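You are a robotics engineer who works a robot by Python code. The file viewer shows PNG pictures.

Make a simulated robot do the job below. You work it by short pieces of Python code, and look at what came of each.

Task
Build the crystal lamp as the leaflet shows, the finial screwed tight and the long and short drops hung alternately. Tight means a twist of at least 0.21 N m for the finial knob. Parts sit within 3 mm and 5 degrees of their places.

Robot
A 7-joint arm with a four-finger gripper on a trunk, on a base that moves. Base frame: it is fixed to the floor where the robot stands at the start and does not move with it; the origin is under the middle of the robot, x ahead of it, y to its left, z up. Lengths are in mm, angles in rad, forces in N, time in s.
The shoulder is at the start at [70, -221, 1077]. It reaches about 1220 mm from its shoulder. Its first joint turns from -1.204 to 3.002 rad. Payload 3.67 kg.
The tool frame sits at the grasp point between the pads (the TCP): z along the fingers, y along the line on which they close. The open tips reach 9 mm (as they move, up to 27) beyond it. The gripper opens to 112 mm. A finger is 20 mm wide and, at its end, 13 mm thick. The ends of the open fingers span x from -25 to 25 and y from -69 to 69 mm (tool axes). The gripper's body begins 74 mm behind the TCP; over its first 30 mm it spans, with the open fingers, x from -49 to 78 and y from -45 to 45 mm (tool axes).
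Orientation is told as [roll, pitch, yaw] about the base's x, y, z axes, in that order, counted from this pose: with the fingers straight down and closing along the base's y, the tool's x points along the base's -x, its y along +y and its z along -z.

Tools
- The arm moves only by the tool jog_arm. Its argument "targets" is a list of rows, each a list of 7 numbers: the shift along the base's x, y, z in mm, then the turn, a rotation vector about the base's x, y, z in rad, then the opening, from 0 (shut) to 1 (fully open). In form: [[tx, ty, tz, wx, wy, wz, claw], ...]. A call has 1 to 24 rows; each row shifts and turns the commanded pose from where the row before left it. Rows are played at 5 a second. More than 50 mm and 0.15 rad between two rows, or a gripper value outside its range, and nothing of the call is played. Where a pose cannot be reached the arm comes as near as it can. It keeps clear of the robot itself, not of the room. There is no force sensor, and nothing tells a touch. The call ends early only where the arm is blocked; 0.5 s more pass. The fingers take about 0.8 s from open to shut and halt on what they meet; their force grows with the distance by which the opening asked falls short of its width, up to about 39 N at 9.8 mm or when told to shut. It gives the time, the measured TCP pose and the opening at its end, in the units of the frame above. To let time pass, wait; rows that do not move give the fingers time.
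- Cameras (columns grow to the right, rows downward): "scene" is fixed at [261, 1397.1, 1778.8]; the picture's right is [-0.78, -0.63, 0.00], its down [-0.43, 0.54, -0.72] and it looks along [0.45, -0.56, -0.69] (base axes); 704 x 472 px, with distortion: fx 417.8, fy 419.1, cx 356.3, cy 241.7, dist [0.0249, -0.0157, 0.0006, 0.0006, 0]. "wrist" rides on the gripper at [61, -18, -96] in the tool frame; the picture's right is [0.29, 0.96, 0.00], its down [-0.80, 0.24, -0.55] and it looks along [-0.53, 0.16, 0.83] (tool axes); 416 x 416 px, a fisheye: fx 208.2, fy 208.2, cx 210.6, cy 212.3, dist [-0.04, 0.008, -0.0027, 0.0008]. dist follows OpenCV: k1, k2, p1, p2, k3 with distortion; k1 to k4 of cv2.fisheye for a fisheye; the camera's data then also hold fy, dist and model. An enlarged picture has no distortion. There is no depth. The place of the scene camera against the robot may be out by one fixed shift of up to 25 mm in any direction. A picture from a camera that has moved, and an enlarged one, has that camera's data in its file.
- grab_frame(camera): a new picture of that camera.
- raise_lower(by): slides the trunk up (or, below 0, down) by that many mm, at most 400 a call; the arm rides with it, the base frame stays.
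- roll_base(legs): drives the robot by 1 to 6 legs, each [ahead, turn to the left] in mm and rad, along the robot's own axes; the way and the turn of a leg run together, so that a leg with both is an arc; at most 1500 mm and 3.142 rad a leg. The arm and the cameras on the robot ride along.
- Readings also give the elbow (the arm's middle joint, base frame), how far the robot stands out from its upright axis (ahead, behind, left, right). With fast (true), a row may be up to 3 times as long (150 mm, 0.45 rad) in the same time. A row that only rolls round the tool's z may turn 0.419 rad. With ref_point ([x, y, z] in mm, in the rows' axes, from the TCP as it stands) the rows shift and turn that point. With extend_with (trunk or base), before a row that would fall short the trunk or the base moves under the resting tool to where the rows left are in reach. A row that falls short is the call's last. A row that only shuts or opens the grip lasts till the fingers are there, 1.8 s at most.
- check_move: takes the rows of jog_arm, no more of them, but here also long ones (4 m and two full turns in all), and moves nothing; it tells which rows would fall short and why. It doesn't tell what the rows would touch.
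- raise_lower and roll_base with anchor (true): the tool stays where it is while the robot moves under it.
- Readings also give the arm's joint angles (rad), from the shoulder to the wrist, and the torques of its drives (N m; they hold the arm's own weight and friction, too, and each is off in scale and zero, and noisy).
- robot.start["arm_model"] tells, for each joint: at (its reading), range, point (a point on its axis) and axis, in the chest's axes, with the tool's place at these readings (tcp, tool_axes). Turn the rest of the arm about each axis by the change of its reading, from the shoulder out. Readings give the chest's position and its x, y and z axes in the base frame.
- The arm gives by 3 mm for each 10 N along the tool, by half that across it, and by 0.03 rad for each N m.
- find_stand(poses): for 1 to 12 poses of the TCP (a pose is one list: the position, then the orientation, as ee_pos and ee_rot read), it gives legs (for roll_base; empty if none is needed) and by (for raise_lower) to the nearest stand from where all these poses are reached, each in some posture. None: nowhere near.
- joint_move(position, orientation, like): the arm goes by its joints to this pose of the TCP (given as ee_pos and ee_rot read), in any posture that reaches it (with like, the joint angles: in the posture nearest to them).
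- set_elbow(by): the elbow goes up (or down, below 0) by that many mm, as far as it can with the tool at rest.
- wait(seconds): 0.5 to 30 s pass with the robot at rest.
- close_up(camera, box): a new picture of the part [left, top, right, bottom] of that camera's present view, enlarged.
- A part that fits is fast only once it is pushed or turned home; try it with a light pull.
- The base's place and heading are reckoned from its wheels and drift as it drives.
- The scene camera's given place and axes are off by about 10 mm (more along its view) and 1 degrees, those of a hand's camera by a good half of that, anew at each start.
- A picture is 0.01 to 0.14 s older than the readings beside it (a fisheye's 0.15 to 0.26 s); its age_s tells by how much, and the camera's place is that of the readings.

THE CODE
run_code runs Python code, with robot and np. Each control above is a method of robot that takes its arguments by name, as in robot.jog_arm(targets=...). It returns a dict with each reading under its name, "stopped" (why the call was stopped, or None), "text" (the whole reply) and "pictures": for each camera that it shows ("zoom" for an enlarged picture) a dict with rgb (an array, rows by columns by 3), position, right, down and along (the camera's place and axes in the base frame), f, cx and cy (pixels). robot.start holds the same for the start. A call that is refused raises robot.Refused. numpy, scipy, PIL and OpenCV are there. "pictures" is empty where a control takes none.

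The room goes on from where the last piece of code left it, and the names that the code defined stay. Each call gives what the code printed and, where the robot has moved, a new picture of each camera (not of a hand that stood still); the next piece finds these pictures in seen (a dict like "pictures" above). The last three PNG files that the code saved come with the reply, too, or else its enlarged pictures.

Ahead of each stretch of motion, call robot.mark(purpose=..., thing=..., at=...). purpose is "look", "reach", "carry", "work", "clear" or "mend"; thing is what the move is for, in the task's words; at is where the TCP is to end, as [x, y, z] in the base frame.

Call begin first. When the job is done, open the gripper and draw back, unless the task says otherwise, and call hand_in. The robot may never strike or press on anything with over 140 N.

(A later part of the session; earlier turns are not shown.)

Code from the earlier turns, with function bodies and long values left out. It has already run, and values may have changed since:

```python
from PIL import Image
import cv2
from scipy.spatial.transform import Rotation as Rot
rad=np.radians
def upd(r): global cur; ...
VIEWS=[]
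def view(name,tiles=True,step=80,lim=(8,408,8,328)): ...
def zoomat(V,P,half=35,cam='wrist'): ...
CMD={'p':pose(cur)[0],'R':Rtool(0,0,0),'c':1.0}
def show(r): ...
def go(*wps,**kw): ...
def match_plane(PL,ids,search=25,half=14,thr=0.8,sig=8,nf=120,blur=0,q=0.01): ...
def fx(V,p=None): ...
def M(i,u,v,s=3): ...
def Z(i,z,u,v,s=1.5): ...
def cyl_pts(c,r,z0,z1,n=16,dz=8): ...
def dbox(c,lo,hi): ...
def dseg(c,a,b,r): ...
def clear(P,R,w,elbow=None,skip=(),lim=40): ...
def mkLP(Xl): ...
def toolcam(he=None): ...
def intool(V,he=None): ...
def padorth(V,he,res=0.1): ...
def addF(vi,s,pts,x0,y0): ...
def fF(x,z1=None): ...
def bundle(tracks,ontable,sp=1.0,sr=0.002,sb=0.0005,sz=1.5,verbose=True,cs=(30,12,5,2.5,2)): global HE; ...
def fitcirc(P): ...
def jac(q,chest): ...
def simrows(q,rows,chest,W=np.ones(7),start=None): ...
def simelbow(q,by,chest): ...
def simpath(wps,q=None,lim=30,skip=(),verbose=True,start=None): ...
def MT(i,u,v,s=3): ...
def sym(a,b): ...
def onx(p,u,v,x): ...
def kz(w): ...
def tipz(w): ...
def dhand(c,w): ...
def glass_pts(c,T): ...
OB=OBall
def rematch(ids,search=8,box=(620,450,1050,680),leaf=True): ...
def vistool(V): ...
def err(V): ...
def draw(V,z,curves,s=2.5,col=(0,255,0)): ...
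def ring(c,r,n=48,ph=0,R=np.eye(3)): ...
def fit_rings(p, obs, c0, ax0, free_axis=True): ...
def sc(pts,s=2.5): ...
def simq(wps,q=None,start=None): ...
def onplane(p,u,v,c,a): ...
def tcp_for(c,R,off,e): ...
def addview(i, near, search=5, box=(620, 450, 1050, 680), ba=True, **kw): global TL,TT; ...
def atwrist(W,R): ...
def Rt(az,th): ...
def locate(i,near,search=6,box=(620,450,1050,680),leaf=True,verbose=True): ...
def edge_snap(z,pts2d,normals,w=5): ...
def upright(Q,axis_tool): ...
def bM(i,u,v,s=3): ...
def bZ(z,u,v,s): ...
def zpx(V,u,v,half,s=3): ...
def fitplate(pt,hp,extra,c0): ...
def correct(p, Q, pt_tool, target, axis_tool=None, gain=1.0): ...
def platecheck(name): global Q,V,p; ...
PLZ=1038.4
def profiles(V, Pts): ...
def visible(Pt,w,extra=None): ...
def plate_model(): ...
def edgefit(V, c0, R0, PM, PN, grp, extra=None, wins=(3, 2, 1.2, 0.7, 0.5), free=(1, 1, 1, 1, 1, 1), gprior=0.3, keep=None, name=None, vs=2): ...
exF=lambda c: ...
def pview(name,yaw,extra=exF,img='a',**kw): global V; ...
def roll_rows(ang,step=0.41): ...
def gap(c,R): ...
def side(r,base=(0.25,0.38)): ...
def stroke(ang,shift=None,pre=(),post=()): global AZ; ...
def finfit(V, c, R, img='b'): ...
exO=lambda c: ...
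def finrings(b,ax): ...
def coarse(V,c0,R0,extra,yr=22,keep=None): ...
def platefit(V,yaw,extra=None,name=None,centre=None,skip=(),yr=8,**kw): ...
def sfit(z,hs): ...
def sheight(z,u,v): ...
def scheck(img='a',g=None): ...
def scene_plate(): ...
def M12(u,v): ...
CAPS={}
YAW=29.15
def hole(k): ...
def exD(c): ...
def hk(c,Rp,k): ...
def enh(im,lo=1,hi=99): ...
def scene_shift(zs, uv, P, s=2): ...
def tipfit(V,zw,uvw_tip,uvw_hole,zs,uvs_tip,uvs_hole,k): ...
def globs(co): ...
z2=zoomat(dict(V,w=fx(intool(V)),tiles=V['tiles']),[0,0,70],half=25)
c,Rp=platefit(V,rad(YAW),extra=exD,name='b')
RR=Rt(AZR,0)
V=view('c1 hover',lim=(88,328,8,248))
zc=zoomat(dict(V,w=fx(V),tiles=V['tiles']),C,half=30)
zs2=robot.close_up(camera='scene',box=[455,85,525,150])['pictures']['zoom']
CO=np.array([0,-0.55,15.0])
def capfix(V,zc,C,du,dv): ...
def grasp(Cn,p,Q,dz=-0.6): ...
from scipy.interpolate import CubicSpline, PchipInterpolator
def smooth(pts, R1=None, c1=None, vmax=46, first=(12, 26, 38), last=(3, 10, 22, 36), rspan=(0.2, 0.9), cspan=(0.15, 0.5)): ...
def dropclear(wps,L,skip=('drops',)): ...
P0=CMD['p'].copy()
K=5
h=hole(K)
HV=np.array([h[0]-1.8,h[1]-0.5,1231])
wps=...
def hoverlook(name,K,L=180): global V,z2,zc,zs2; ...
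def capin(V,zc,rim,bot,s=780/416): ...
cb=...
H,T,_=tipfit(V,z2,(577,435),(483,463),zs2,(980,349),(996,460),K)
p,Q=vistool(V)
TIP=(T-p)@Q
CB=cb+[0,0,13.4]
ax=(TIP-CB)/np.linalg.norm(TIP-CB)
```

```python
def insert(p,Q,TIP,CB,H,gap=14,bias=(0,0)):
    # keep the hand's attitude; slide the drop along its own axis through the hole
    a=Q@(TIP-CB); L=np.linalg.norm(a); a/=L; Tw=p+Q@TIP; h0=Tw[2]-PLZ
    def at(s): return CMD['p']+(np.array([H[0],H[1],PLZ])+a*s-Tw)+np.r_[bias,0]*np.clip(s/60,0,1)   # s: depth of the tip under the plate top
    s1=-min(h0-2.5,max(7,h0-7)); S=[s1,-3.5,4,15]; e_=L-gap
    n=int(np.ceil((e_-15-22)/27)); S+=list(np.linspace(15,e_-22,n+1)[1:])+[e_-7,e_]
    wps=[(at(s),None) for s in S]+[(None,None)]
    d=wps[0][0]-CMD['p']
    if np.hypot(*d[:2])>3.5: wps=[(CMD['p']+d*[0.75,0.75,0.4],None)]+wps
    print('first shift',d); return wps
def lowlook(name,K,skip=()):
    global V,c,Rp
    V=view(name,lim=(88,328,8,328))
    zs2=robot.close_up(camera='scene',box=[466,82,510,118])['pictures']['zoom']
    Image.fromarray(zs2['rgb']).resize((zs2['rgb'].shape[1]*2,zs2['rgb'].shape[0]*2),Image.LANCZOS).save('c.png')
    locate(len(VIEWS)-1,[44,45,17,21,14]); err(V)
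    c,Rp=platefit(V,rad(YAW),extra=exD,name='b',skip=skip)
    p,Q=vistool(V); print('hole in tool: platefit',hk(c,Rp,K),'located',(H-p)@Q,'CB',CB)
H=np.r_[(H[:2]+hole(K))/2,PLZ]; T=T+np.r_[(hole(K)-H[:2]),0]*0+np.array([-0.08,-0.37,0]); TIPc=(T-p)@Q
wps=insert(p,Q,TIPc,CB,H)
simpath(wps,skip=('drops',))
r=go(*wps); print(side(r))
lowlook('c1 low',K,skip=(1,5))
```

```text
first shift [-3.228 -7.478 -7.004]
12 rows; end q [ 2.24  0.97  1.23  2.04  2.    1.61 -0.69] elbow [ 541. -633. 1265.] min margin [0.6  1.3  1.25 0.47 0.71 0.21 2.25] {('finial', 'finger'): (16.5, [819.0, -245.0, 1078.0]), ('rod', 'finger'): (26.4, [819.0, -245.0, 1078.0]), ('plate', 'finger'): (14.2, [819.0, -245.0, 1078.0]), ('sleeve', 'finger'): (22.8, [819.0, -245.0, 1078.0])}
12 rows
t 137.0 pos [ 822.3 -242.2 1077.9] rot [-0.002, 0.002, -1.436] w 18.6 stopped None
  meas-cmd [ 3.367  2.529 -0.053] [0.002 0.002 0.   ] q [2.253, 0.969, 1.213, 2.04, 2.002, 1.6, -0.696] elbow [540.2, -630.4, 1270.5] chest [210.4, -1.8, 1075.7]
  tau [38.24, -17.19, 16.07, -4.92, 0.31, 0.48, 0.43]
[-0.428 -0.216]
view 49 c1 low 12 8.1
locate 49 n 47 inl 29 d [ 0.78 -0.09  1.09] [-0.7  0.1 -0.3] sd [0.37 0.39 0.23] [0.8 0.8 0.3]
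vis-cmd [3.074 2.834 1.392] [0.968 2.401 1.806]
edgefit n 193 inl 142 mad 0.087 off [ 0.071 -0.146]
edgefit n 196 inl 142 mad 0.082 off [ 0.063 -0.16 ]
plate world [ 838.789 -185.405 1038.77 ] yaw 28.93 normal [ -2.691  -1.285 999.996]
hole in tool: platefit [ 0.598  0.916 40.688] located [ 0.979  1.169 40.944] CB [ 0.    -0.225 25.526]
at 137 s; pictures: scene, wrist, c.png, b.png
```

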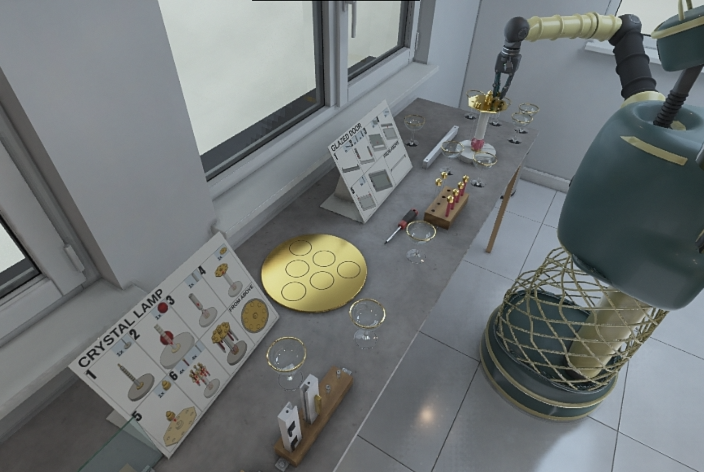

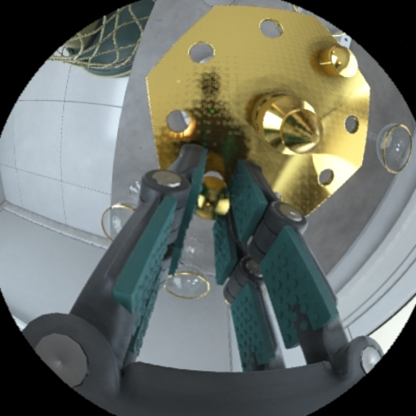

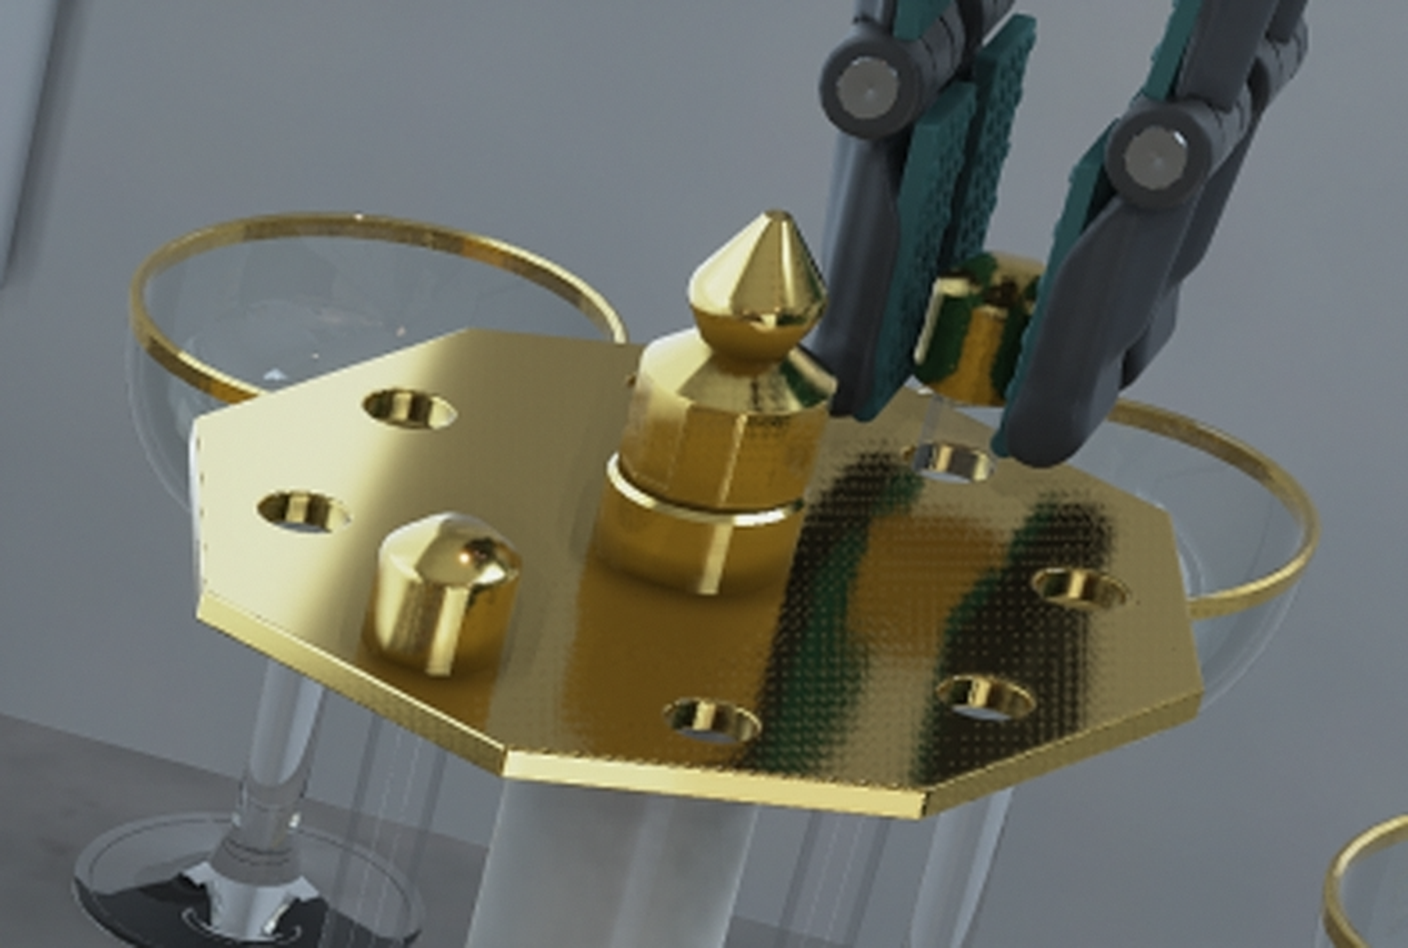

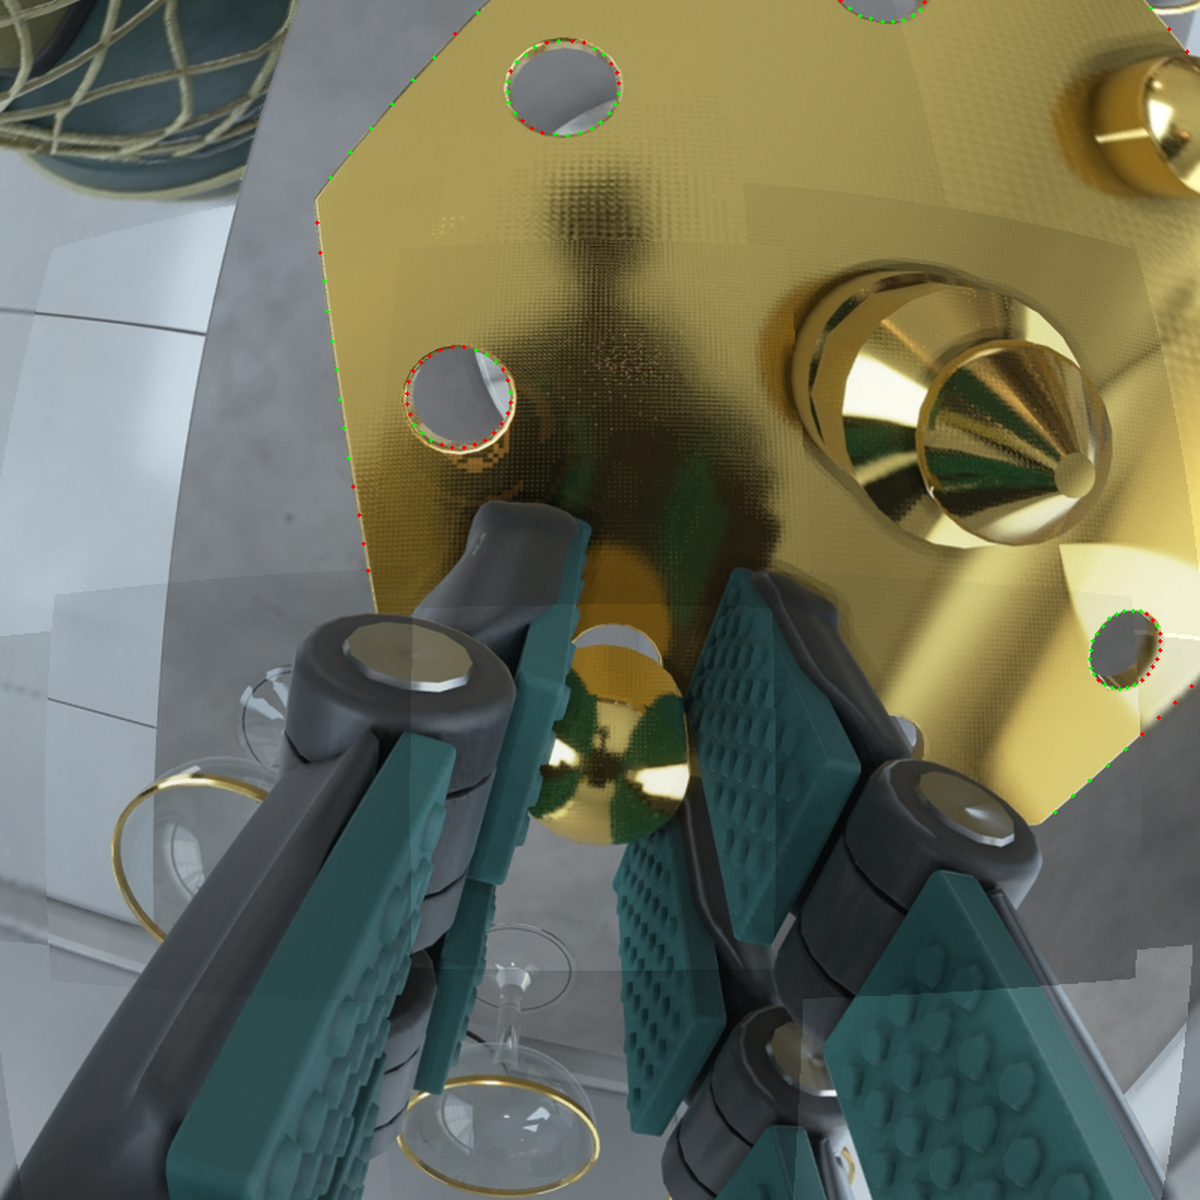

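```python
def setdown(ht,CB,opn=30,tipgap=1.5,capgap=1.6):
    p,Q=vistool(V); dz=min(ht[2]-26.7-tipgap,ht[2]-CB[2]-capgap); d=Q@np.array([ht[0]-CB[0],ht[1]-CB[1],0])*0.8; d[2]=-dz; print('down',d)
    G=CMD['p']+d
    return go((G-d*[0.3,0.3,0.45],None),(G-d*[0,0,0.1],None),(G,None),(None,None,22/112),(None,None,opn/112))
def caplook(name,C):
    global V,zc
    V=view(name,lim=(88,328,8,248))
    zc=zoomat(dict(V,w=fx(V),tiles=V['tiles']),C,half=30)
    Image.fromarray(draw(V,zc,[ring(C,10.25),ring(C-[0,0,13.4],10.25)])).save('a.png')
    zs2=robot.close_up(camera='scene',box=[455,85,525,150])['pictures']['zoom']
    Image.fromarray(zs2['rgb']).resize((zs2['rgb'].shape[1]*3//2,zs2['rgb'].shape[0]*3//2),Image.LANCZOS).save('c.png')
r=setdown(np.array([0.75,1.0,40.8]),CB)
OB['hung5']=cyl_pts(hole(5),10.5,1038,1059)
P0=CMD['p'].copy(); C=CAPS['c2'].copy(); C[2]=969.0; HV=np.array([C[0]-1.8,C[1]-1.5,1026])
wps=smooth([P0+[0,0,20],P0+[-2,3,42],[808,-215,1132],[798,-160,1142],[788,-50,1138],[774,100,1110],[762,222,1062],HV+[0.5,-7,12],HV],R1=RR,c1=36/112,cspan=(0.15,0.4),first=(12,24,36))
simpath(wps)
robot.mark(purpose='clear',thing='long drop',at=[810.,-220.,1130.])
r=go(*wps[:3])
robot.mark(purpose='reach',thing='long drop',at=[float(C[0]),float(C[1]),984.])
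r=go(*wps[3:])
caplook('c2 hover',C)
```

```text
down [  0.889   0.727 -12.6  ]
5 rows
t 138.5 pos [ 822.5 -241.8 1066.3] rot [0.0, 0.001, -1.437] w 29.2 stopped None
  meas-cmd [2.677 2.202 0.947] [ 0.001  0.    -0.001] q [2.225, 0.974, 1.223, 2.051, 1.979, 1.593, -0.688] elbow [540.9, -633.4, 1262.5] chest [209.3, -0.8, 1076.9]
  tau [36.65, -16.88, 14.56, -3.65, -0.06, 0.2, 0.45]
18 rows; end q [ 2.15  0.03  1.33  1.73  2.14  1.3  -0.15] elbow [ 718. -200. 1357.] min margin [0.67 0.43 1.21 0.47 0.68 0.35 2.31] {('rod', 'finger'): (25.4, [820.0, -244.0, 1077.0]), ('sleeve', 'finger'): (21.1, [820.0, -244.0, 1077.0]), ('plate', 'finger'): (12.9, [820.0, -244.0, 1077.0]), ('finial', 'finger'): (12.0, [810.0, -222.0, 1128.0]), ('hung5', 'finger'): (1.2, [820.0, -244.0, 1077.0]), ('drops', 'finger'): (24.2, [757.0, 266.0, 1026.0])}
3 rows
t 139.6 pos [ 814.4 -220.3 1127.2] rot [0.0, 0.001, -1.436] w 29.7 stopped None
  meas-cmd [ 4.139  2.09  -1.148] [0.001 0.    0.   ] q [2.292, 0.922, 1.26, 2.009, 2.068, 1.648, -0.667] elbow [545.6, -614.7, 1295.7] chest [209.5, -0.8, 1076.9]
  tau [37.91, -16.66, 15.17, -5.78, 0.32, 0.31, 0.44]
15 rows
t 142.7 pos [ 760.   267.1 1026.2] rot [0.0, 0.001, -1.437] w 35.8 stopped None
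  meas-cmd [3.474 1.21  0.2  ] [ 0.001  0.    -0.001] q [2.159, 0.026, 1.33, 1.728, 2.14, 1.3, -0.155] elbow [718.0, -198.9, 1356.7] chest [209.5, -0.3, 1075.8]
  tau [46.41, 9.76, 15.36, -6.53, 0.19, 0.35, 0.43]
view 50 c2 hover 9 5.4
at 143 s; pictures: scene, wrist, a.png, c.png
```

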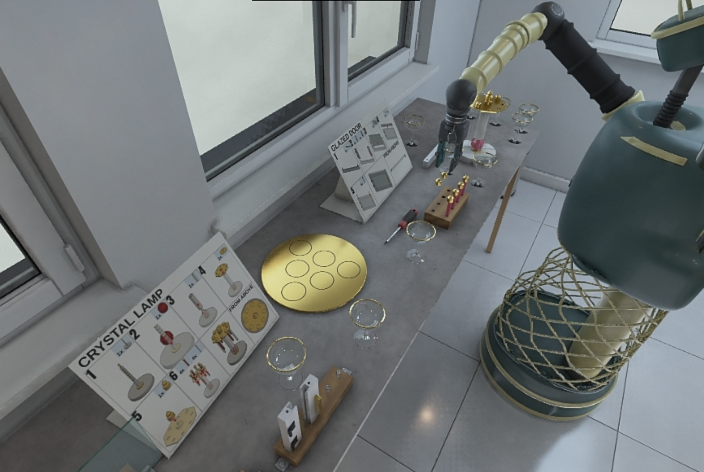

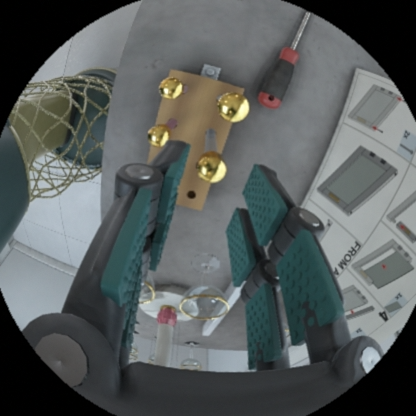

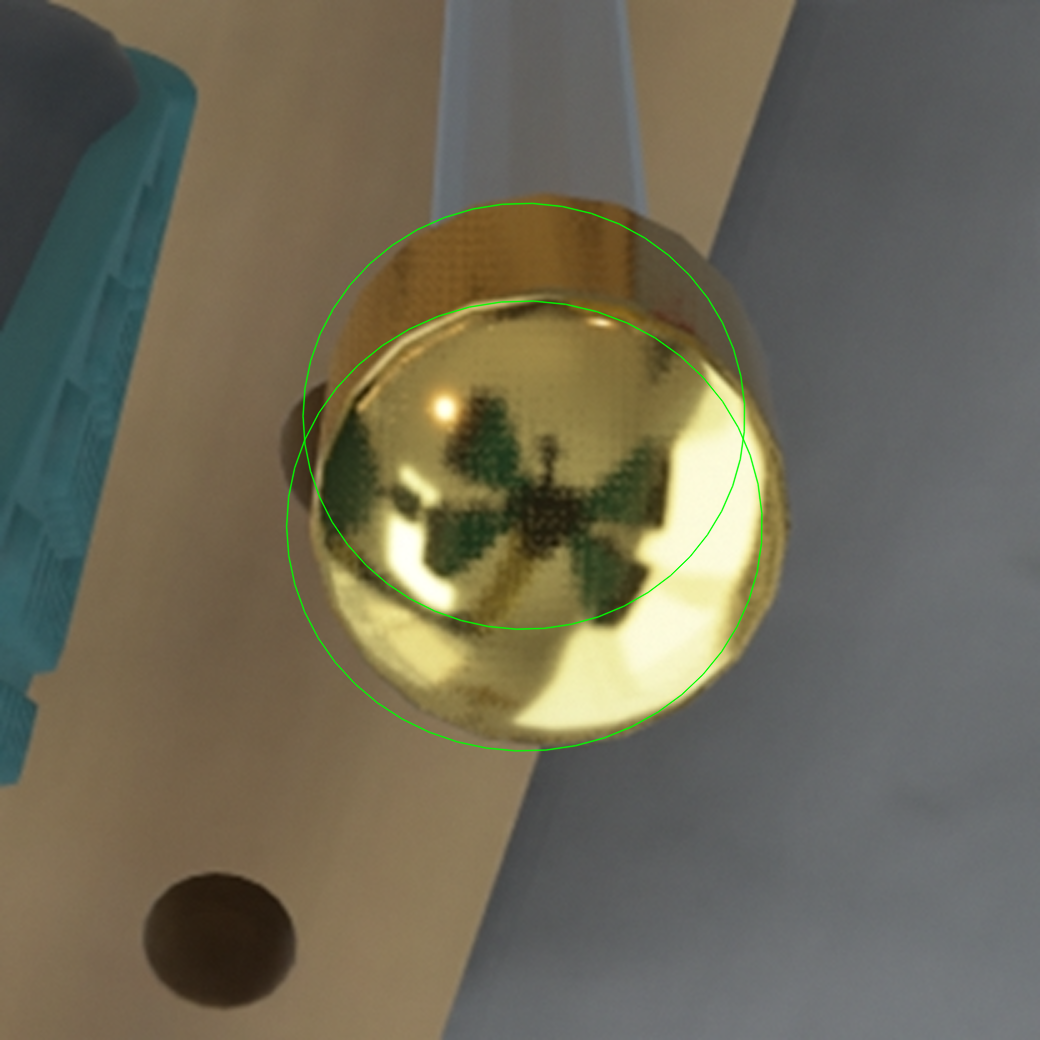

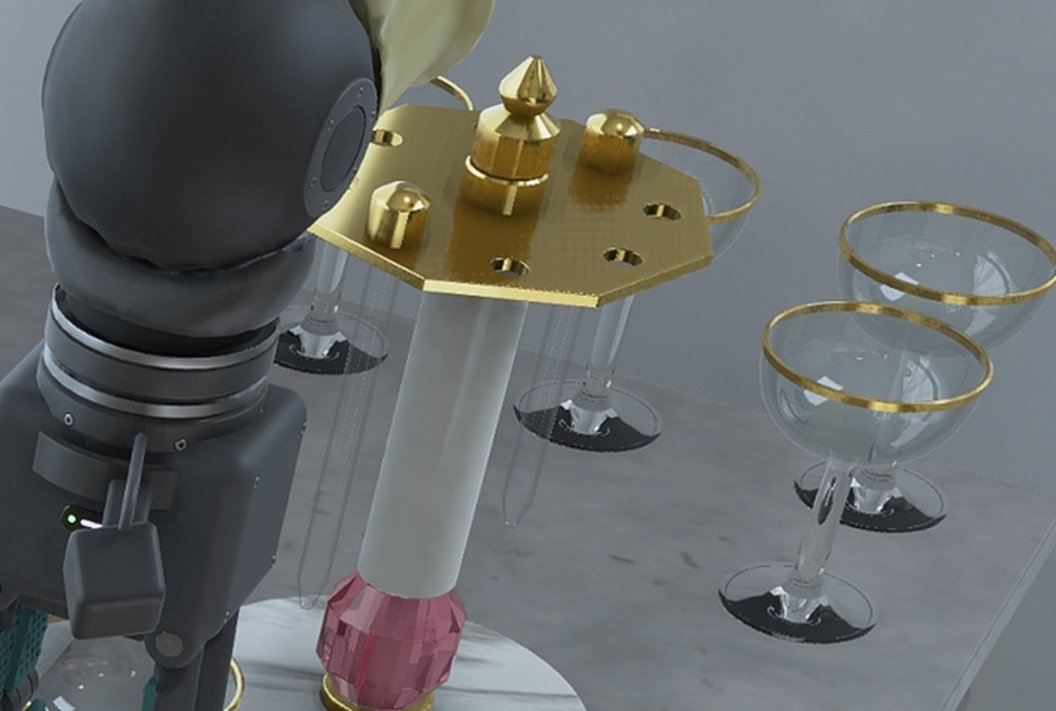

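```python
Cn,p,Q=capfix(V,zc,C,25,-7.5)
r=grasp(Cn,p,Q,dz=1.0)
P0=CMD['p'].copy(); K=7; h=hole(K); HV=np.array([h[0]-2.8,h[1]-1.8,1230])
wps=smooth([P0+[0,0,30],P0+[0,0,62],P0+[10,-35,135],[805,130,1195],[855,20,1238],[892,-90,1256],[898,-155,1250],HV+[2,10,6],HV],R1=RR)
simpath(wps,skip=('drops',)); dropclear(wps,181)
```

```text
cap [759.163 268.149 969.   ] in tool [ 1.757  0.418 57.226]
vis-cmd [2.479 0.598 0.23 ] [-2.376  0.299  2.107]
shift [  0.708   1.772 -41.231]
7 rows
t 144.7 pos [758.2 269.5 985. ] rot [0.0, 0.001, -1.436] w 20.3 stopped None
  meas-cmd [0.967 1.838 0.231] [0.001 0.    0.   ] q [2.122, 0.009, 1.295, 1.747, 2.098, 1.25, -0.134] elbow [728.6, -192.2, 1338.8] chest [209.3, -0.5, 1075.8]
  tau [45.45, 8.39, 14.96, -6.49, 0.3, 0.47, 0.38]
19 rows; end q [ 2.28  0.76  1.34  1.69  2.11  1.78 -0.78] elbow [ 589. -554. 1332.] min margin [0.68 0.41 1.15 0.77 0.62 0.22 2.22] {}
drop clearance {'hung1': (32.6, [899.0, -130.0, 1253.0]), 'plate': (11.1, [894.0, -202.0, 1230.0]), 'finial': (37.0, [895.0, -195.0, 1234.0]), 'sleeve': (38.8, [894.0, -202.0, 1230.0])}
at 145 s; pictures: scene, wrist
```

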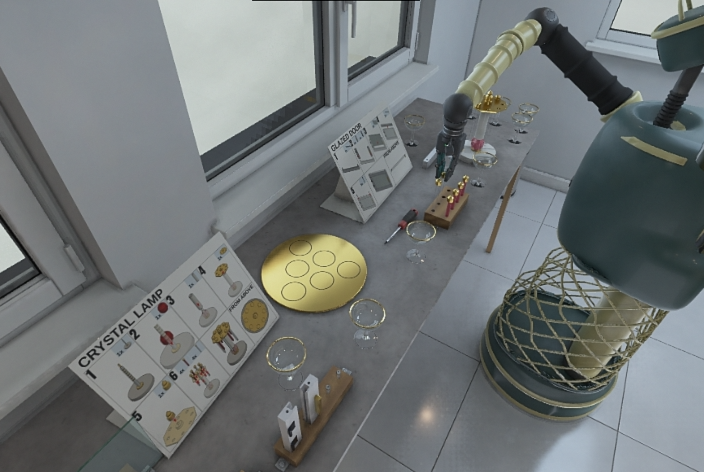

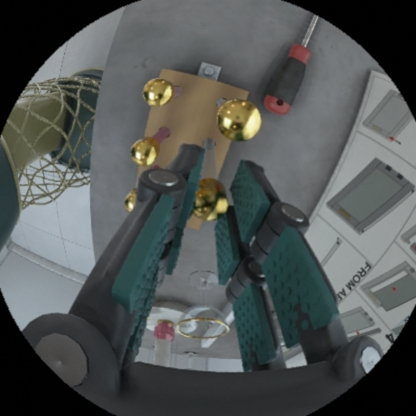

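```python
show(upd(robot.wait(seconds=0.5)))
V=view('c2 gripped',lim=(168,248,88,248)); VT=dict(V,w=fx(intool(V)),tiles=V['tiles'])
zc=zoomat(VT,[0,0,16],half=36); z2=zoomat(VT,[0,0,140],half=22)
Image.fromarray(draw(intool(V),zc,[ring(CO,10.25),ring(CO+[0,0,13.4],10.25)])).resize((780,780)).save('b.png')
Image.fromarray(draw(intool(V),z2,[ring([0,-0.5,146],6)])).resize((780,780)).save('a.png')
```

```text
t 145.2 pos [758.2 269.5 985. ] rot [0.0, 0.001, -1.436] w 20.3 stopped None
  meas-cmd [0.967 1.838 0.231] [0.001 0.    0.   ] q [2.122, 0.009, 1.295, 1.747, 2.098, 1.25, -0.134] elbow [728.6, -192.2, 1338.8] chest [209.3, -0.5, 1075.8]
  tau [46.38, 8.38, 15.02, -6.1, 0.19, 0.34, 0.46]
view 51 c2 gripped 2 1.8
at 145 s; pictures: scene, wrist, b.png, a.png
```

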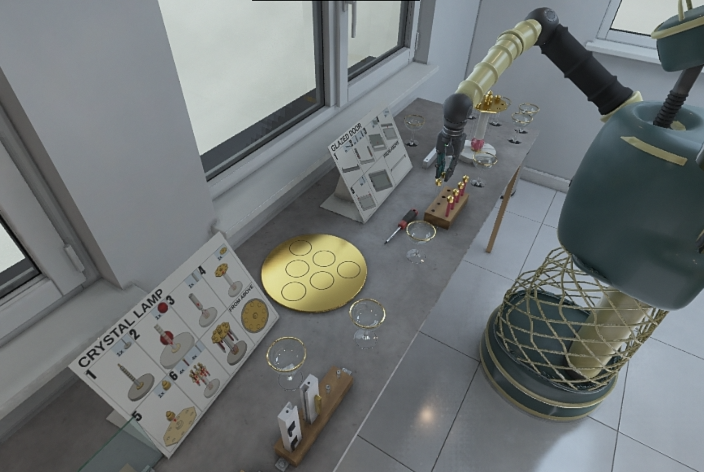

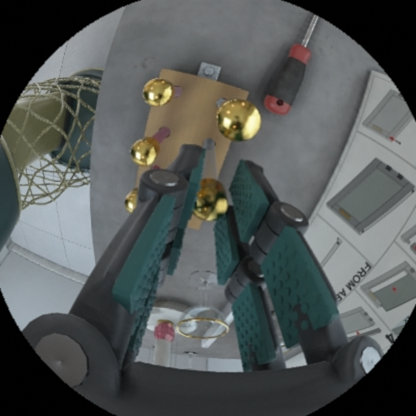

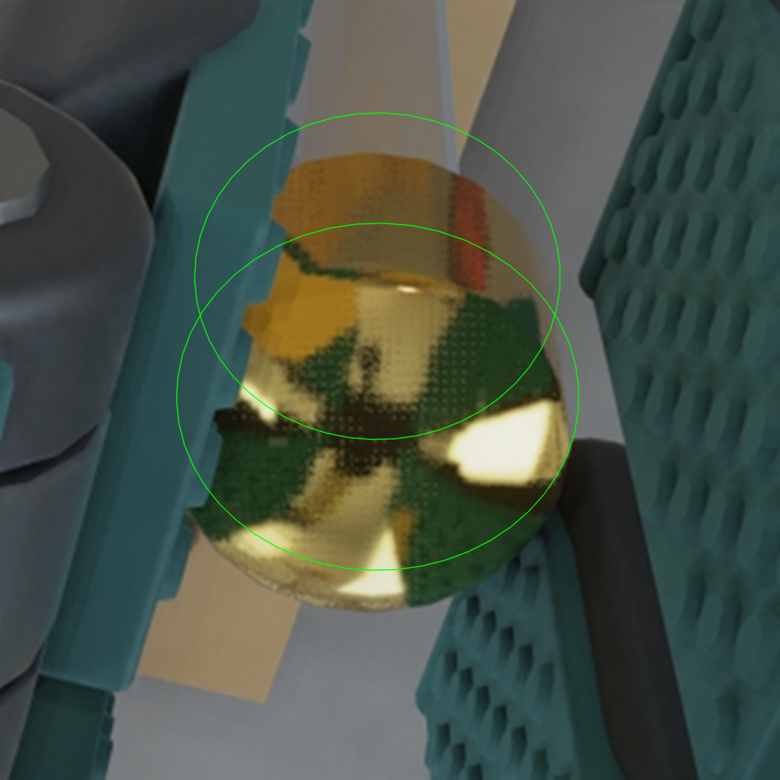

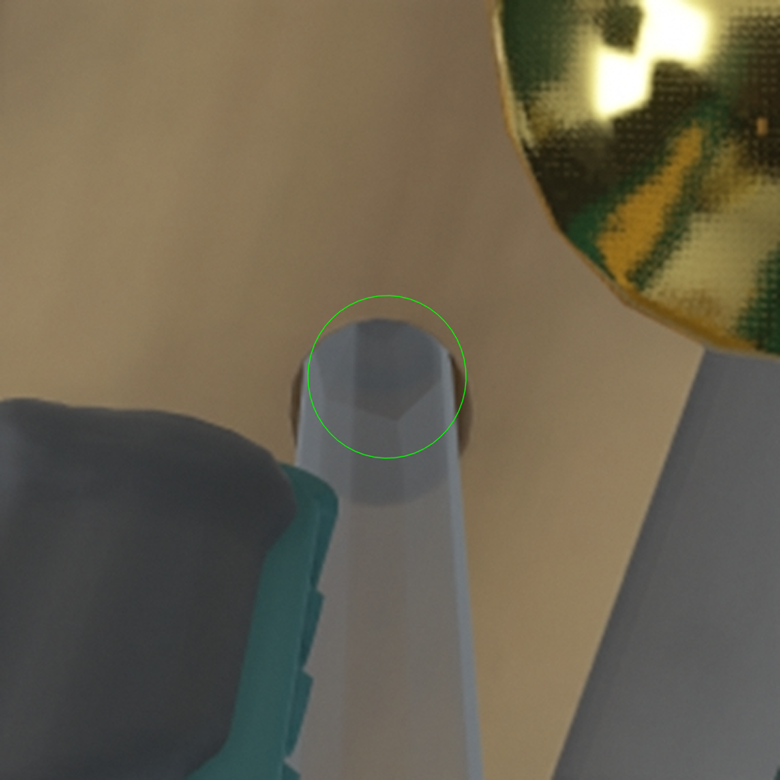

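```python
ca,cb=capin(V,zc,[(360,272),(420,275),(465,292),(571,450),(560,510),(520,560),(460,595),(400,610),(330,606),(260,583),(200,525)],[(300,163),(365,152),(430,161),(484,188),(520,225)])
locate(51,[41,43,47,50,0,1],leaf=False); err(V); p,Q=vistool(V); print(p+Q@ca)
locate(50,[41,43,0,1,12],leaf=False); err(VIEWS[50])
```

```text
rim [-1.825 -0.271 13.677] sd 0.13 if x=0 [ 0.    -0.815 10.602]
locate 51 n 10 inl 4 d [ 0.55  1.8  -0.69] [ 1.9 -0.5  0.1] sd [0.62 0.65 1.2 ] [2.2 2.2 2.4]
vis-cmd [1.868 3.647 0.02 ] [ 2.863 -0.316  1.397]
[759.084 269.503 971.108]
locate 50 n 134 inl 83 d [-0.8 -0.8  1.2] [-1.9  1.6 -0.8] sd [0.4  0.27 0.13] [0.8 1.2 0.3]
vis-cmd [ 1.293 -1.837 42.701] [-2.565  1.853 -0.092]
at 145 s; pictures: none, as the robot has not moved
```

```python
HV=np.array([h[0]-2.8,h[1]-0.5,1230])
wps=smooth([P0+[0,0,30],P0+[0,0,62],P0+[10,-35,135],[805,130,1195],[855,20,1238],[892,-90,1256],[898,-155,1250],HV+[2,10,6],HV],R1=RR)
robot.mark(purpose='carry',thing='long drop',at=[float(h[0]),float(h[1]),1068.])
r=go(*wps)
hoverlook('c2 over hole',K)
```

```text
19 rows
t 149.1 pos [ 894.  -203.3 1230.4] rot [0.0, 0.001, -1.436] w 20.3 stopped None
  meas-cmd [ 2.305 -1.659  0.4  ] [0.001 0.    0.   ] q [2.29, 0.757, 1.333, 1.686, 2.114, 1.778, -0.784] elbow [587.5, -552.2, 1334.5] chest [209.2, -0.9, 1076.2]
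  tau [44.06, -15.32, 15.99, -6.19, 0.32, 0.48, 0.42]
view 52 c2 over hole 9 7.1
locate 52 n 226 inl 128 d [1.24 4.19 0.59] [-0.5  1.1 -0.1] sd [0.24 0.26 0.12] [0.4 0.5 0.2]
vis-cmd [3.462 3.42  1.053] [-0.982  1.043  1.679]
at 149 s; pictures: scene, wrist, a.png, b.png, c.png
```

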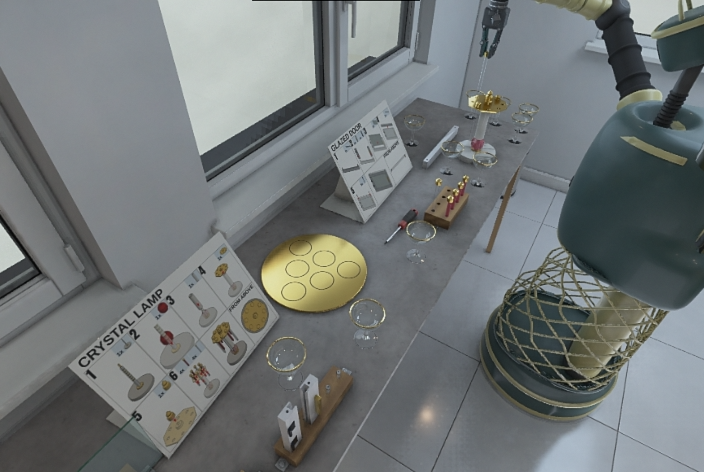

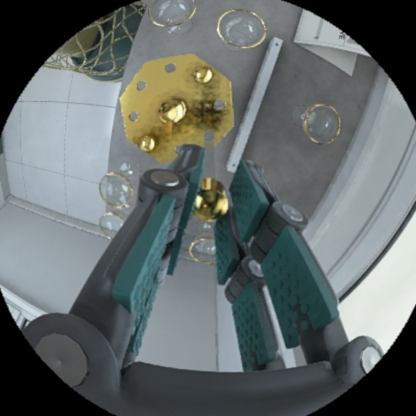

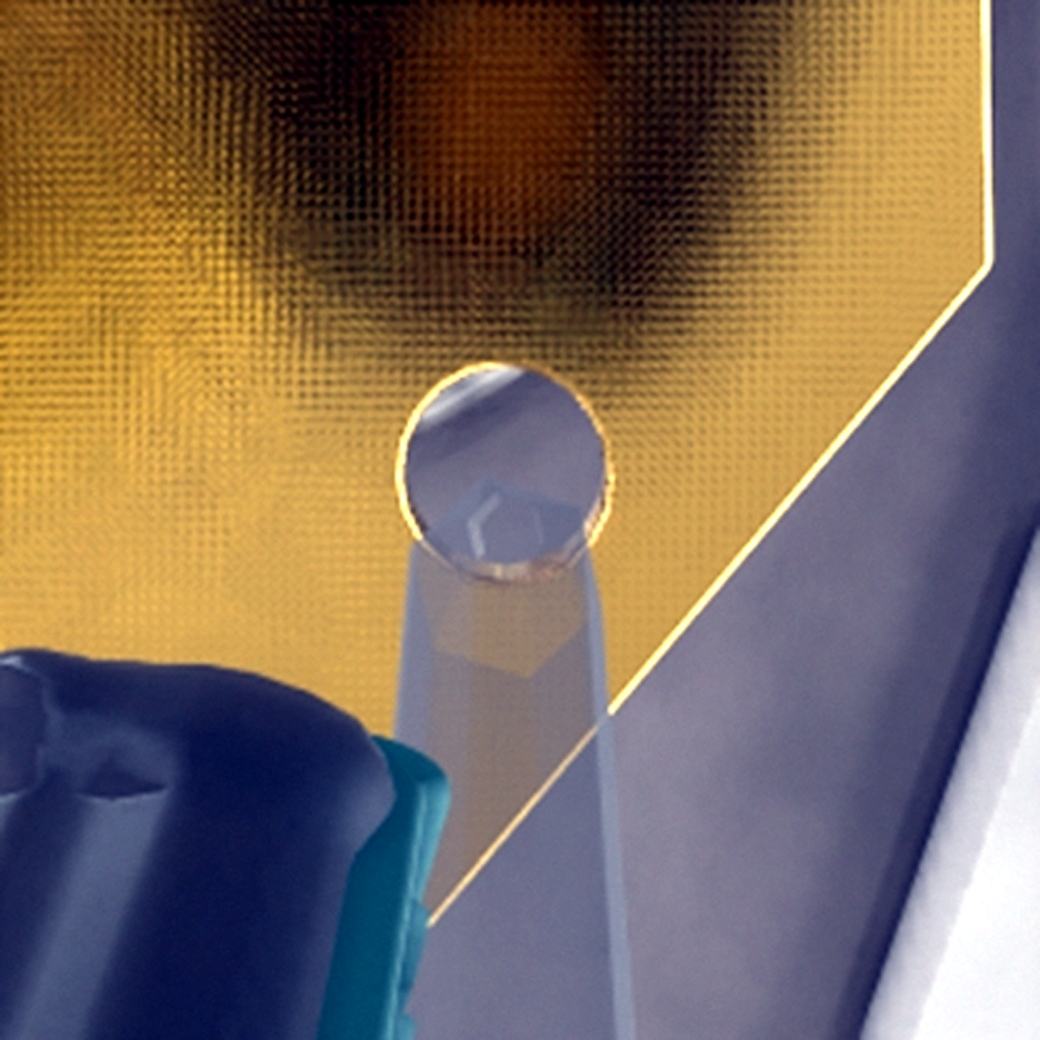

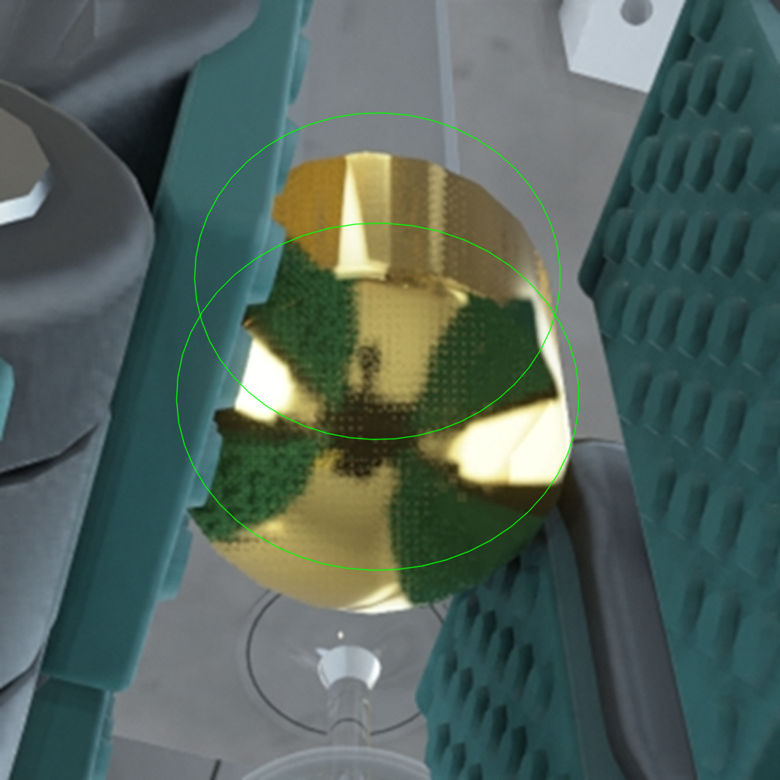

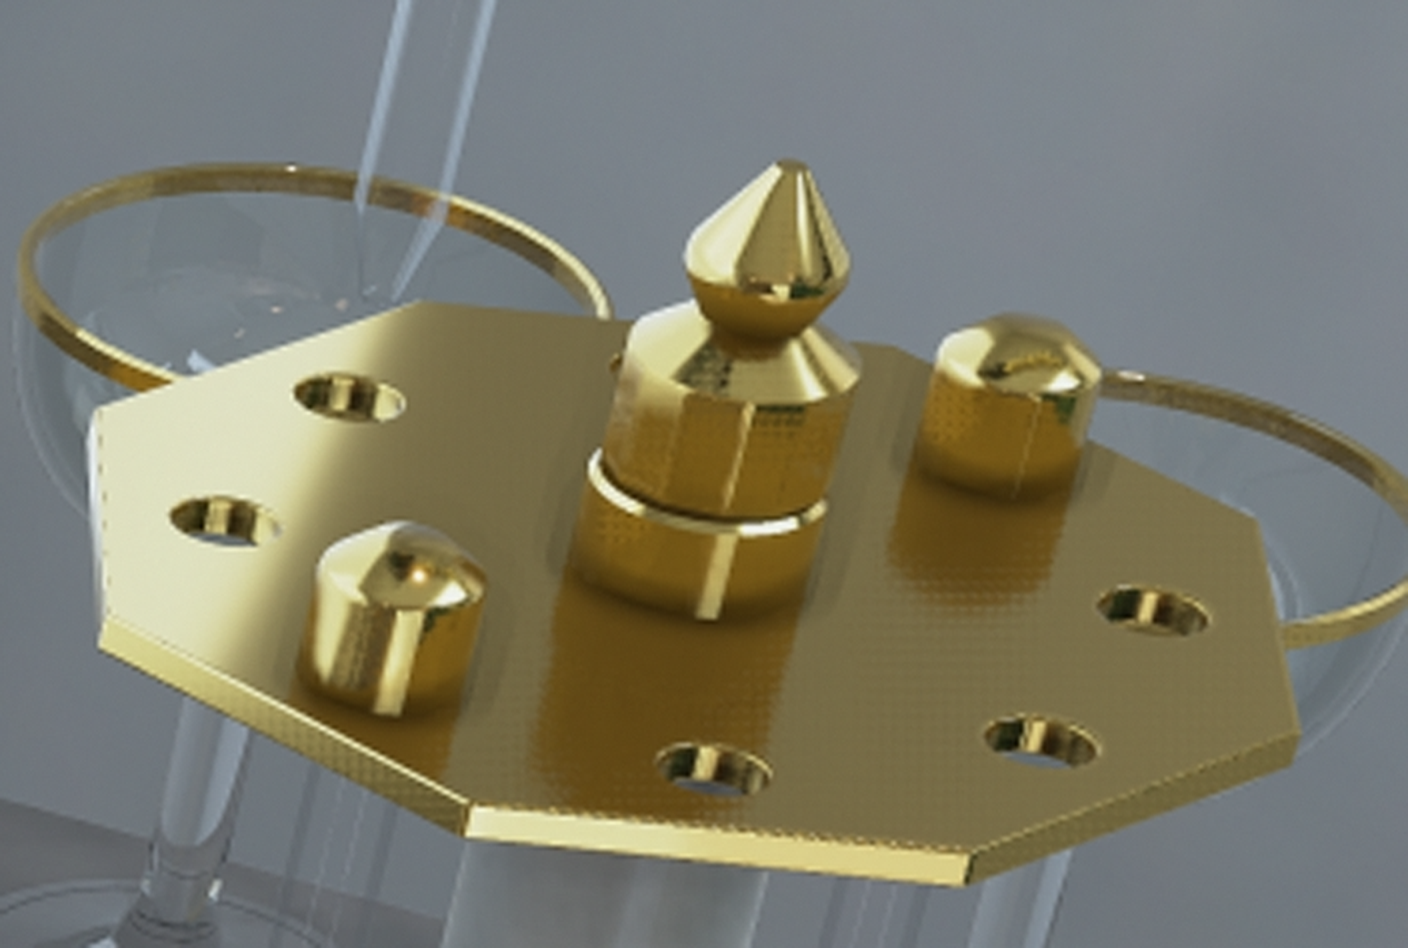

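```python
H,T,_=tipfit(V,z2,(506,528),(505,473),zs2,(379,293),(349,397),K)
p,Q=vistool(V); TIP=(T-p)@Q; CB=ca+[0,0,13.4]; ax=(TIP-CB)/np.linalg.norm(TIP-CB); print('len',np.linalg.norm(TIP-CB),'axis world',Q@ax)
assert np.hypot(*(T-H)[:2])<4 and 10<T[2]-PLZ<18 and np.hypot(*(Q@ax)[:2])<0.03
wps=insert(p,Q,TIP,CB,H)
simpath(wps,skip=('drops',))
r=go(*wps); print(side(r))
lowlook('c2 low',K,skip=(1,5,7))
```

```text
hole seen [ 894.754 -200.531 1038.4  ] model [ 894.495 -201.141]
tip (array([ 894.455, -201.044, 1052.311]), [0.58, 0.58])
tip-hole [-0.298 -0.513 13.911] tip in tool [ -2.553  -0.87  178.745]
len 151.67168017009433 axis world [-0.004 -0.006 -1.   ]
first shift [ 0.329  0.557 -6.911]
11 rows; end q [ 2.16  0.83  1.26  1.87  1.98  1.59 -0.73] elbow [ 599. -582. 1278.] min margin [0.68 1.16 1.24 0.64 0.75 0.24 2.22] {('finial', 'finger'): (14.4, [891.0, -202.0, 1085.0]), ('rod', 'finger'): (25.6, [891.0, -202.0, 1085.0]), ('plate', 'finger'): (14.1, [891.0, -202.0, 1078.0]), ('sleeve', 'finger'): (22.2, [891.0, -202.0, 1078.0])}
11 rows
t 151.5 pos [ 894.8 -200.4 1078.4] rot [-0.004, 0.003, -1.433] w 20.3 stopped None
  meas-cmd [ 3.399  1.592 -0.022] [0.002 0.004 0.003] q [2.161, 0.827, 1.257, 1.866, 1.984, 1.588, -0.728] elbow [600.3, -579.9, 1277.2] chest [209.2, -0.7, 1076.0]
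  tau [44.09, -11.44, 16.1, -4.76, -0.27, 0.7, 0.44]
[ 1.042 -2.281]
view 53 c2 low 12 8.1
locate 53 n 112 inl 73 d [ 0.52 -0.35  1.05] [ 1.2  0.  -1.2] sd [0.33 0.32 0.23] [0.6 0.9 0.3]
vis-cmd [4.08  1.37  1.317] [3.083 2.392 2.88 ]
edgefit n 181 inl 125 mad 0.105 off [ 0.277 -0.013]
edgefit n 179 inl 131 mad 0.094 off [0.25  0.039]
plate world [ 838.785 -185.704 1038.536] yaw 29.12 normal [ -5.483  -2.191 999.983]
hole in tool: platefit [-0.957 -0.952 40.931] located [ 0.05  -0.627 41.341] CB [-1.825 -0.271 27.077]
at 152 s; pictures: scene, wrist, c.png, b.png
```

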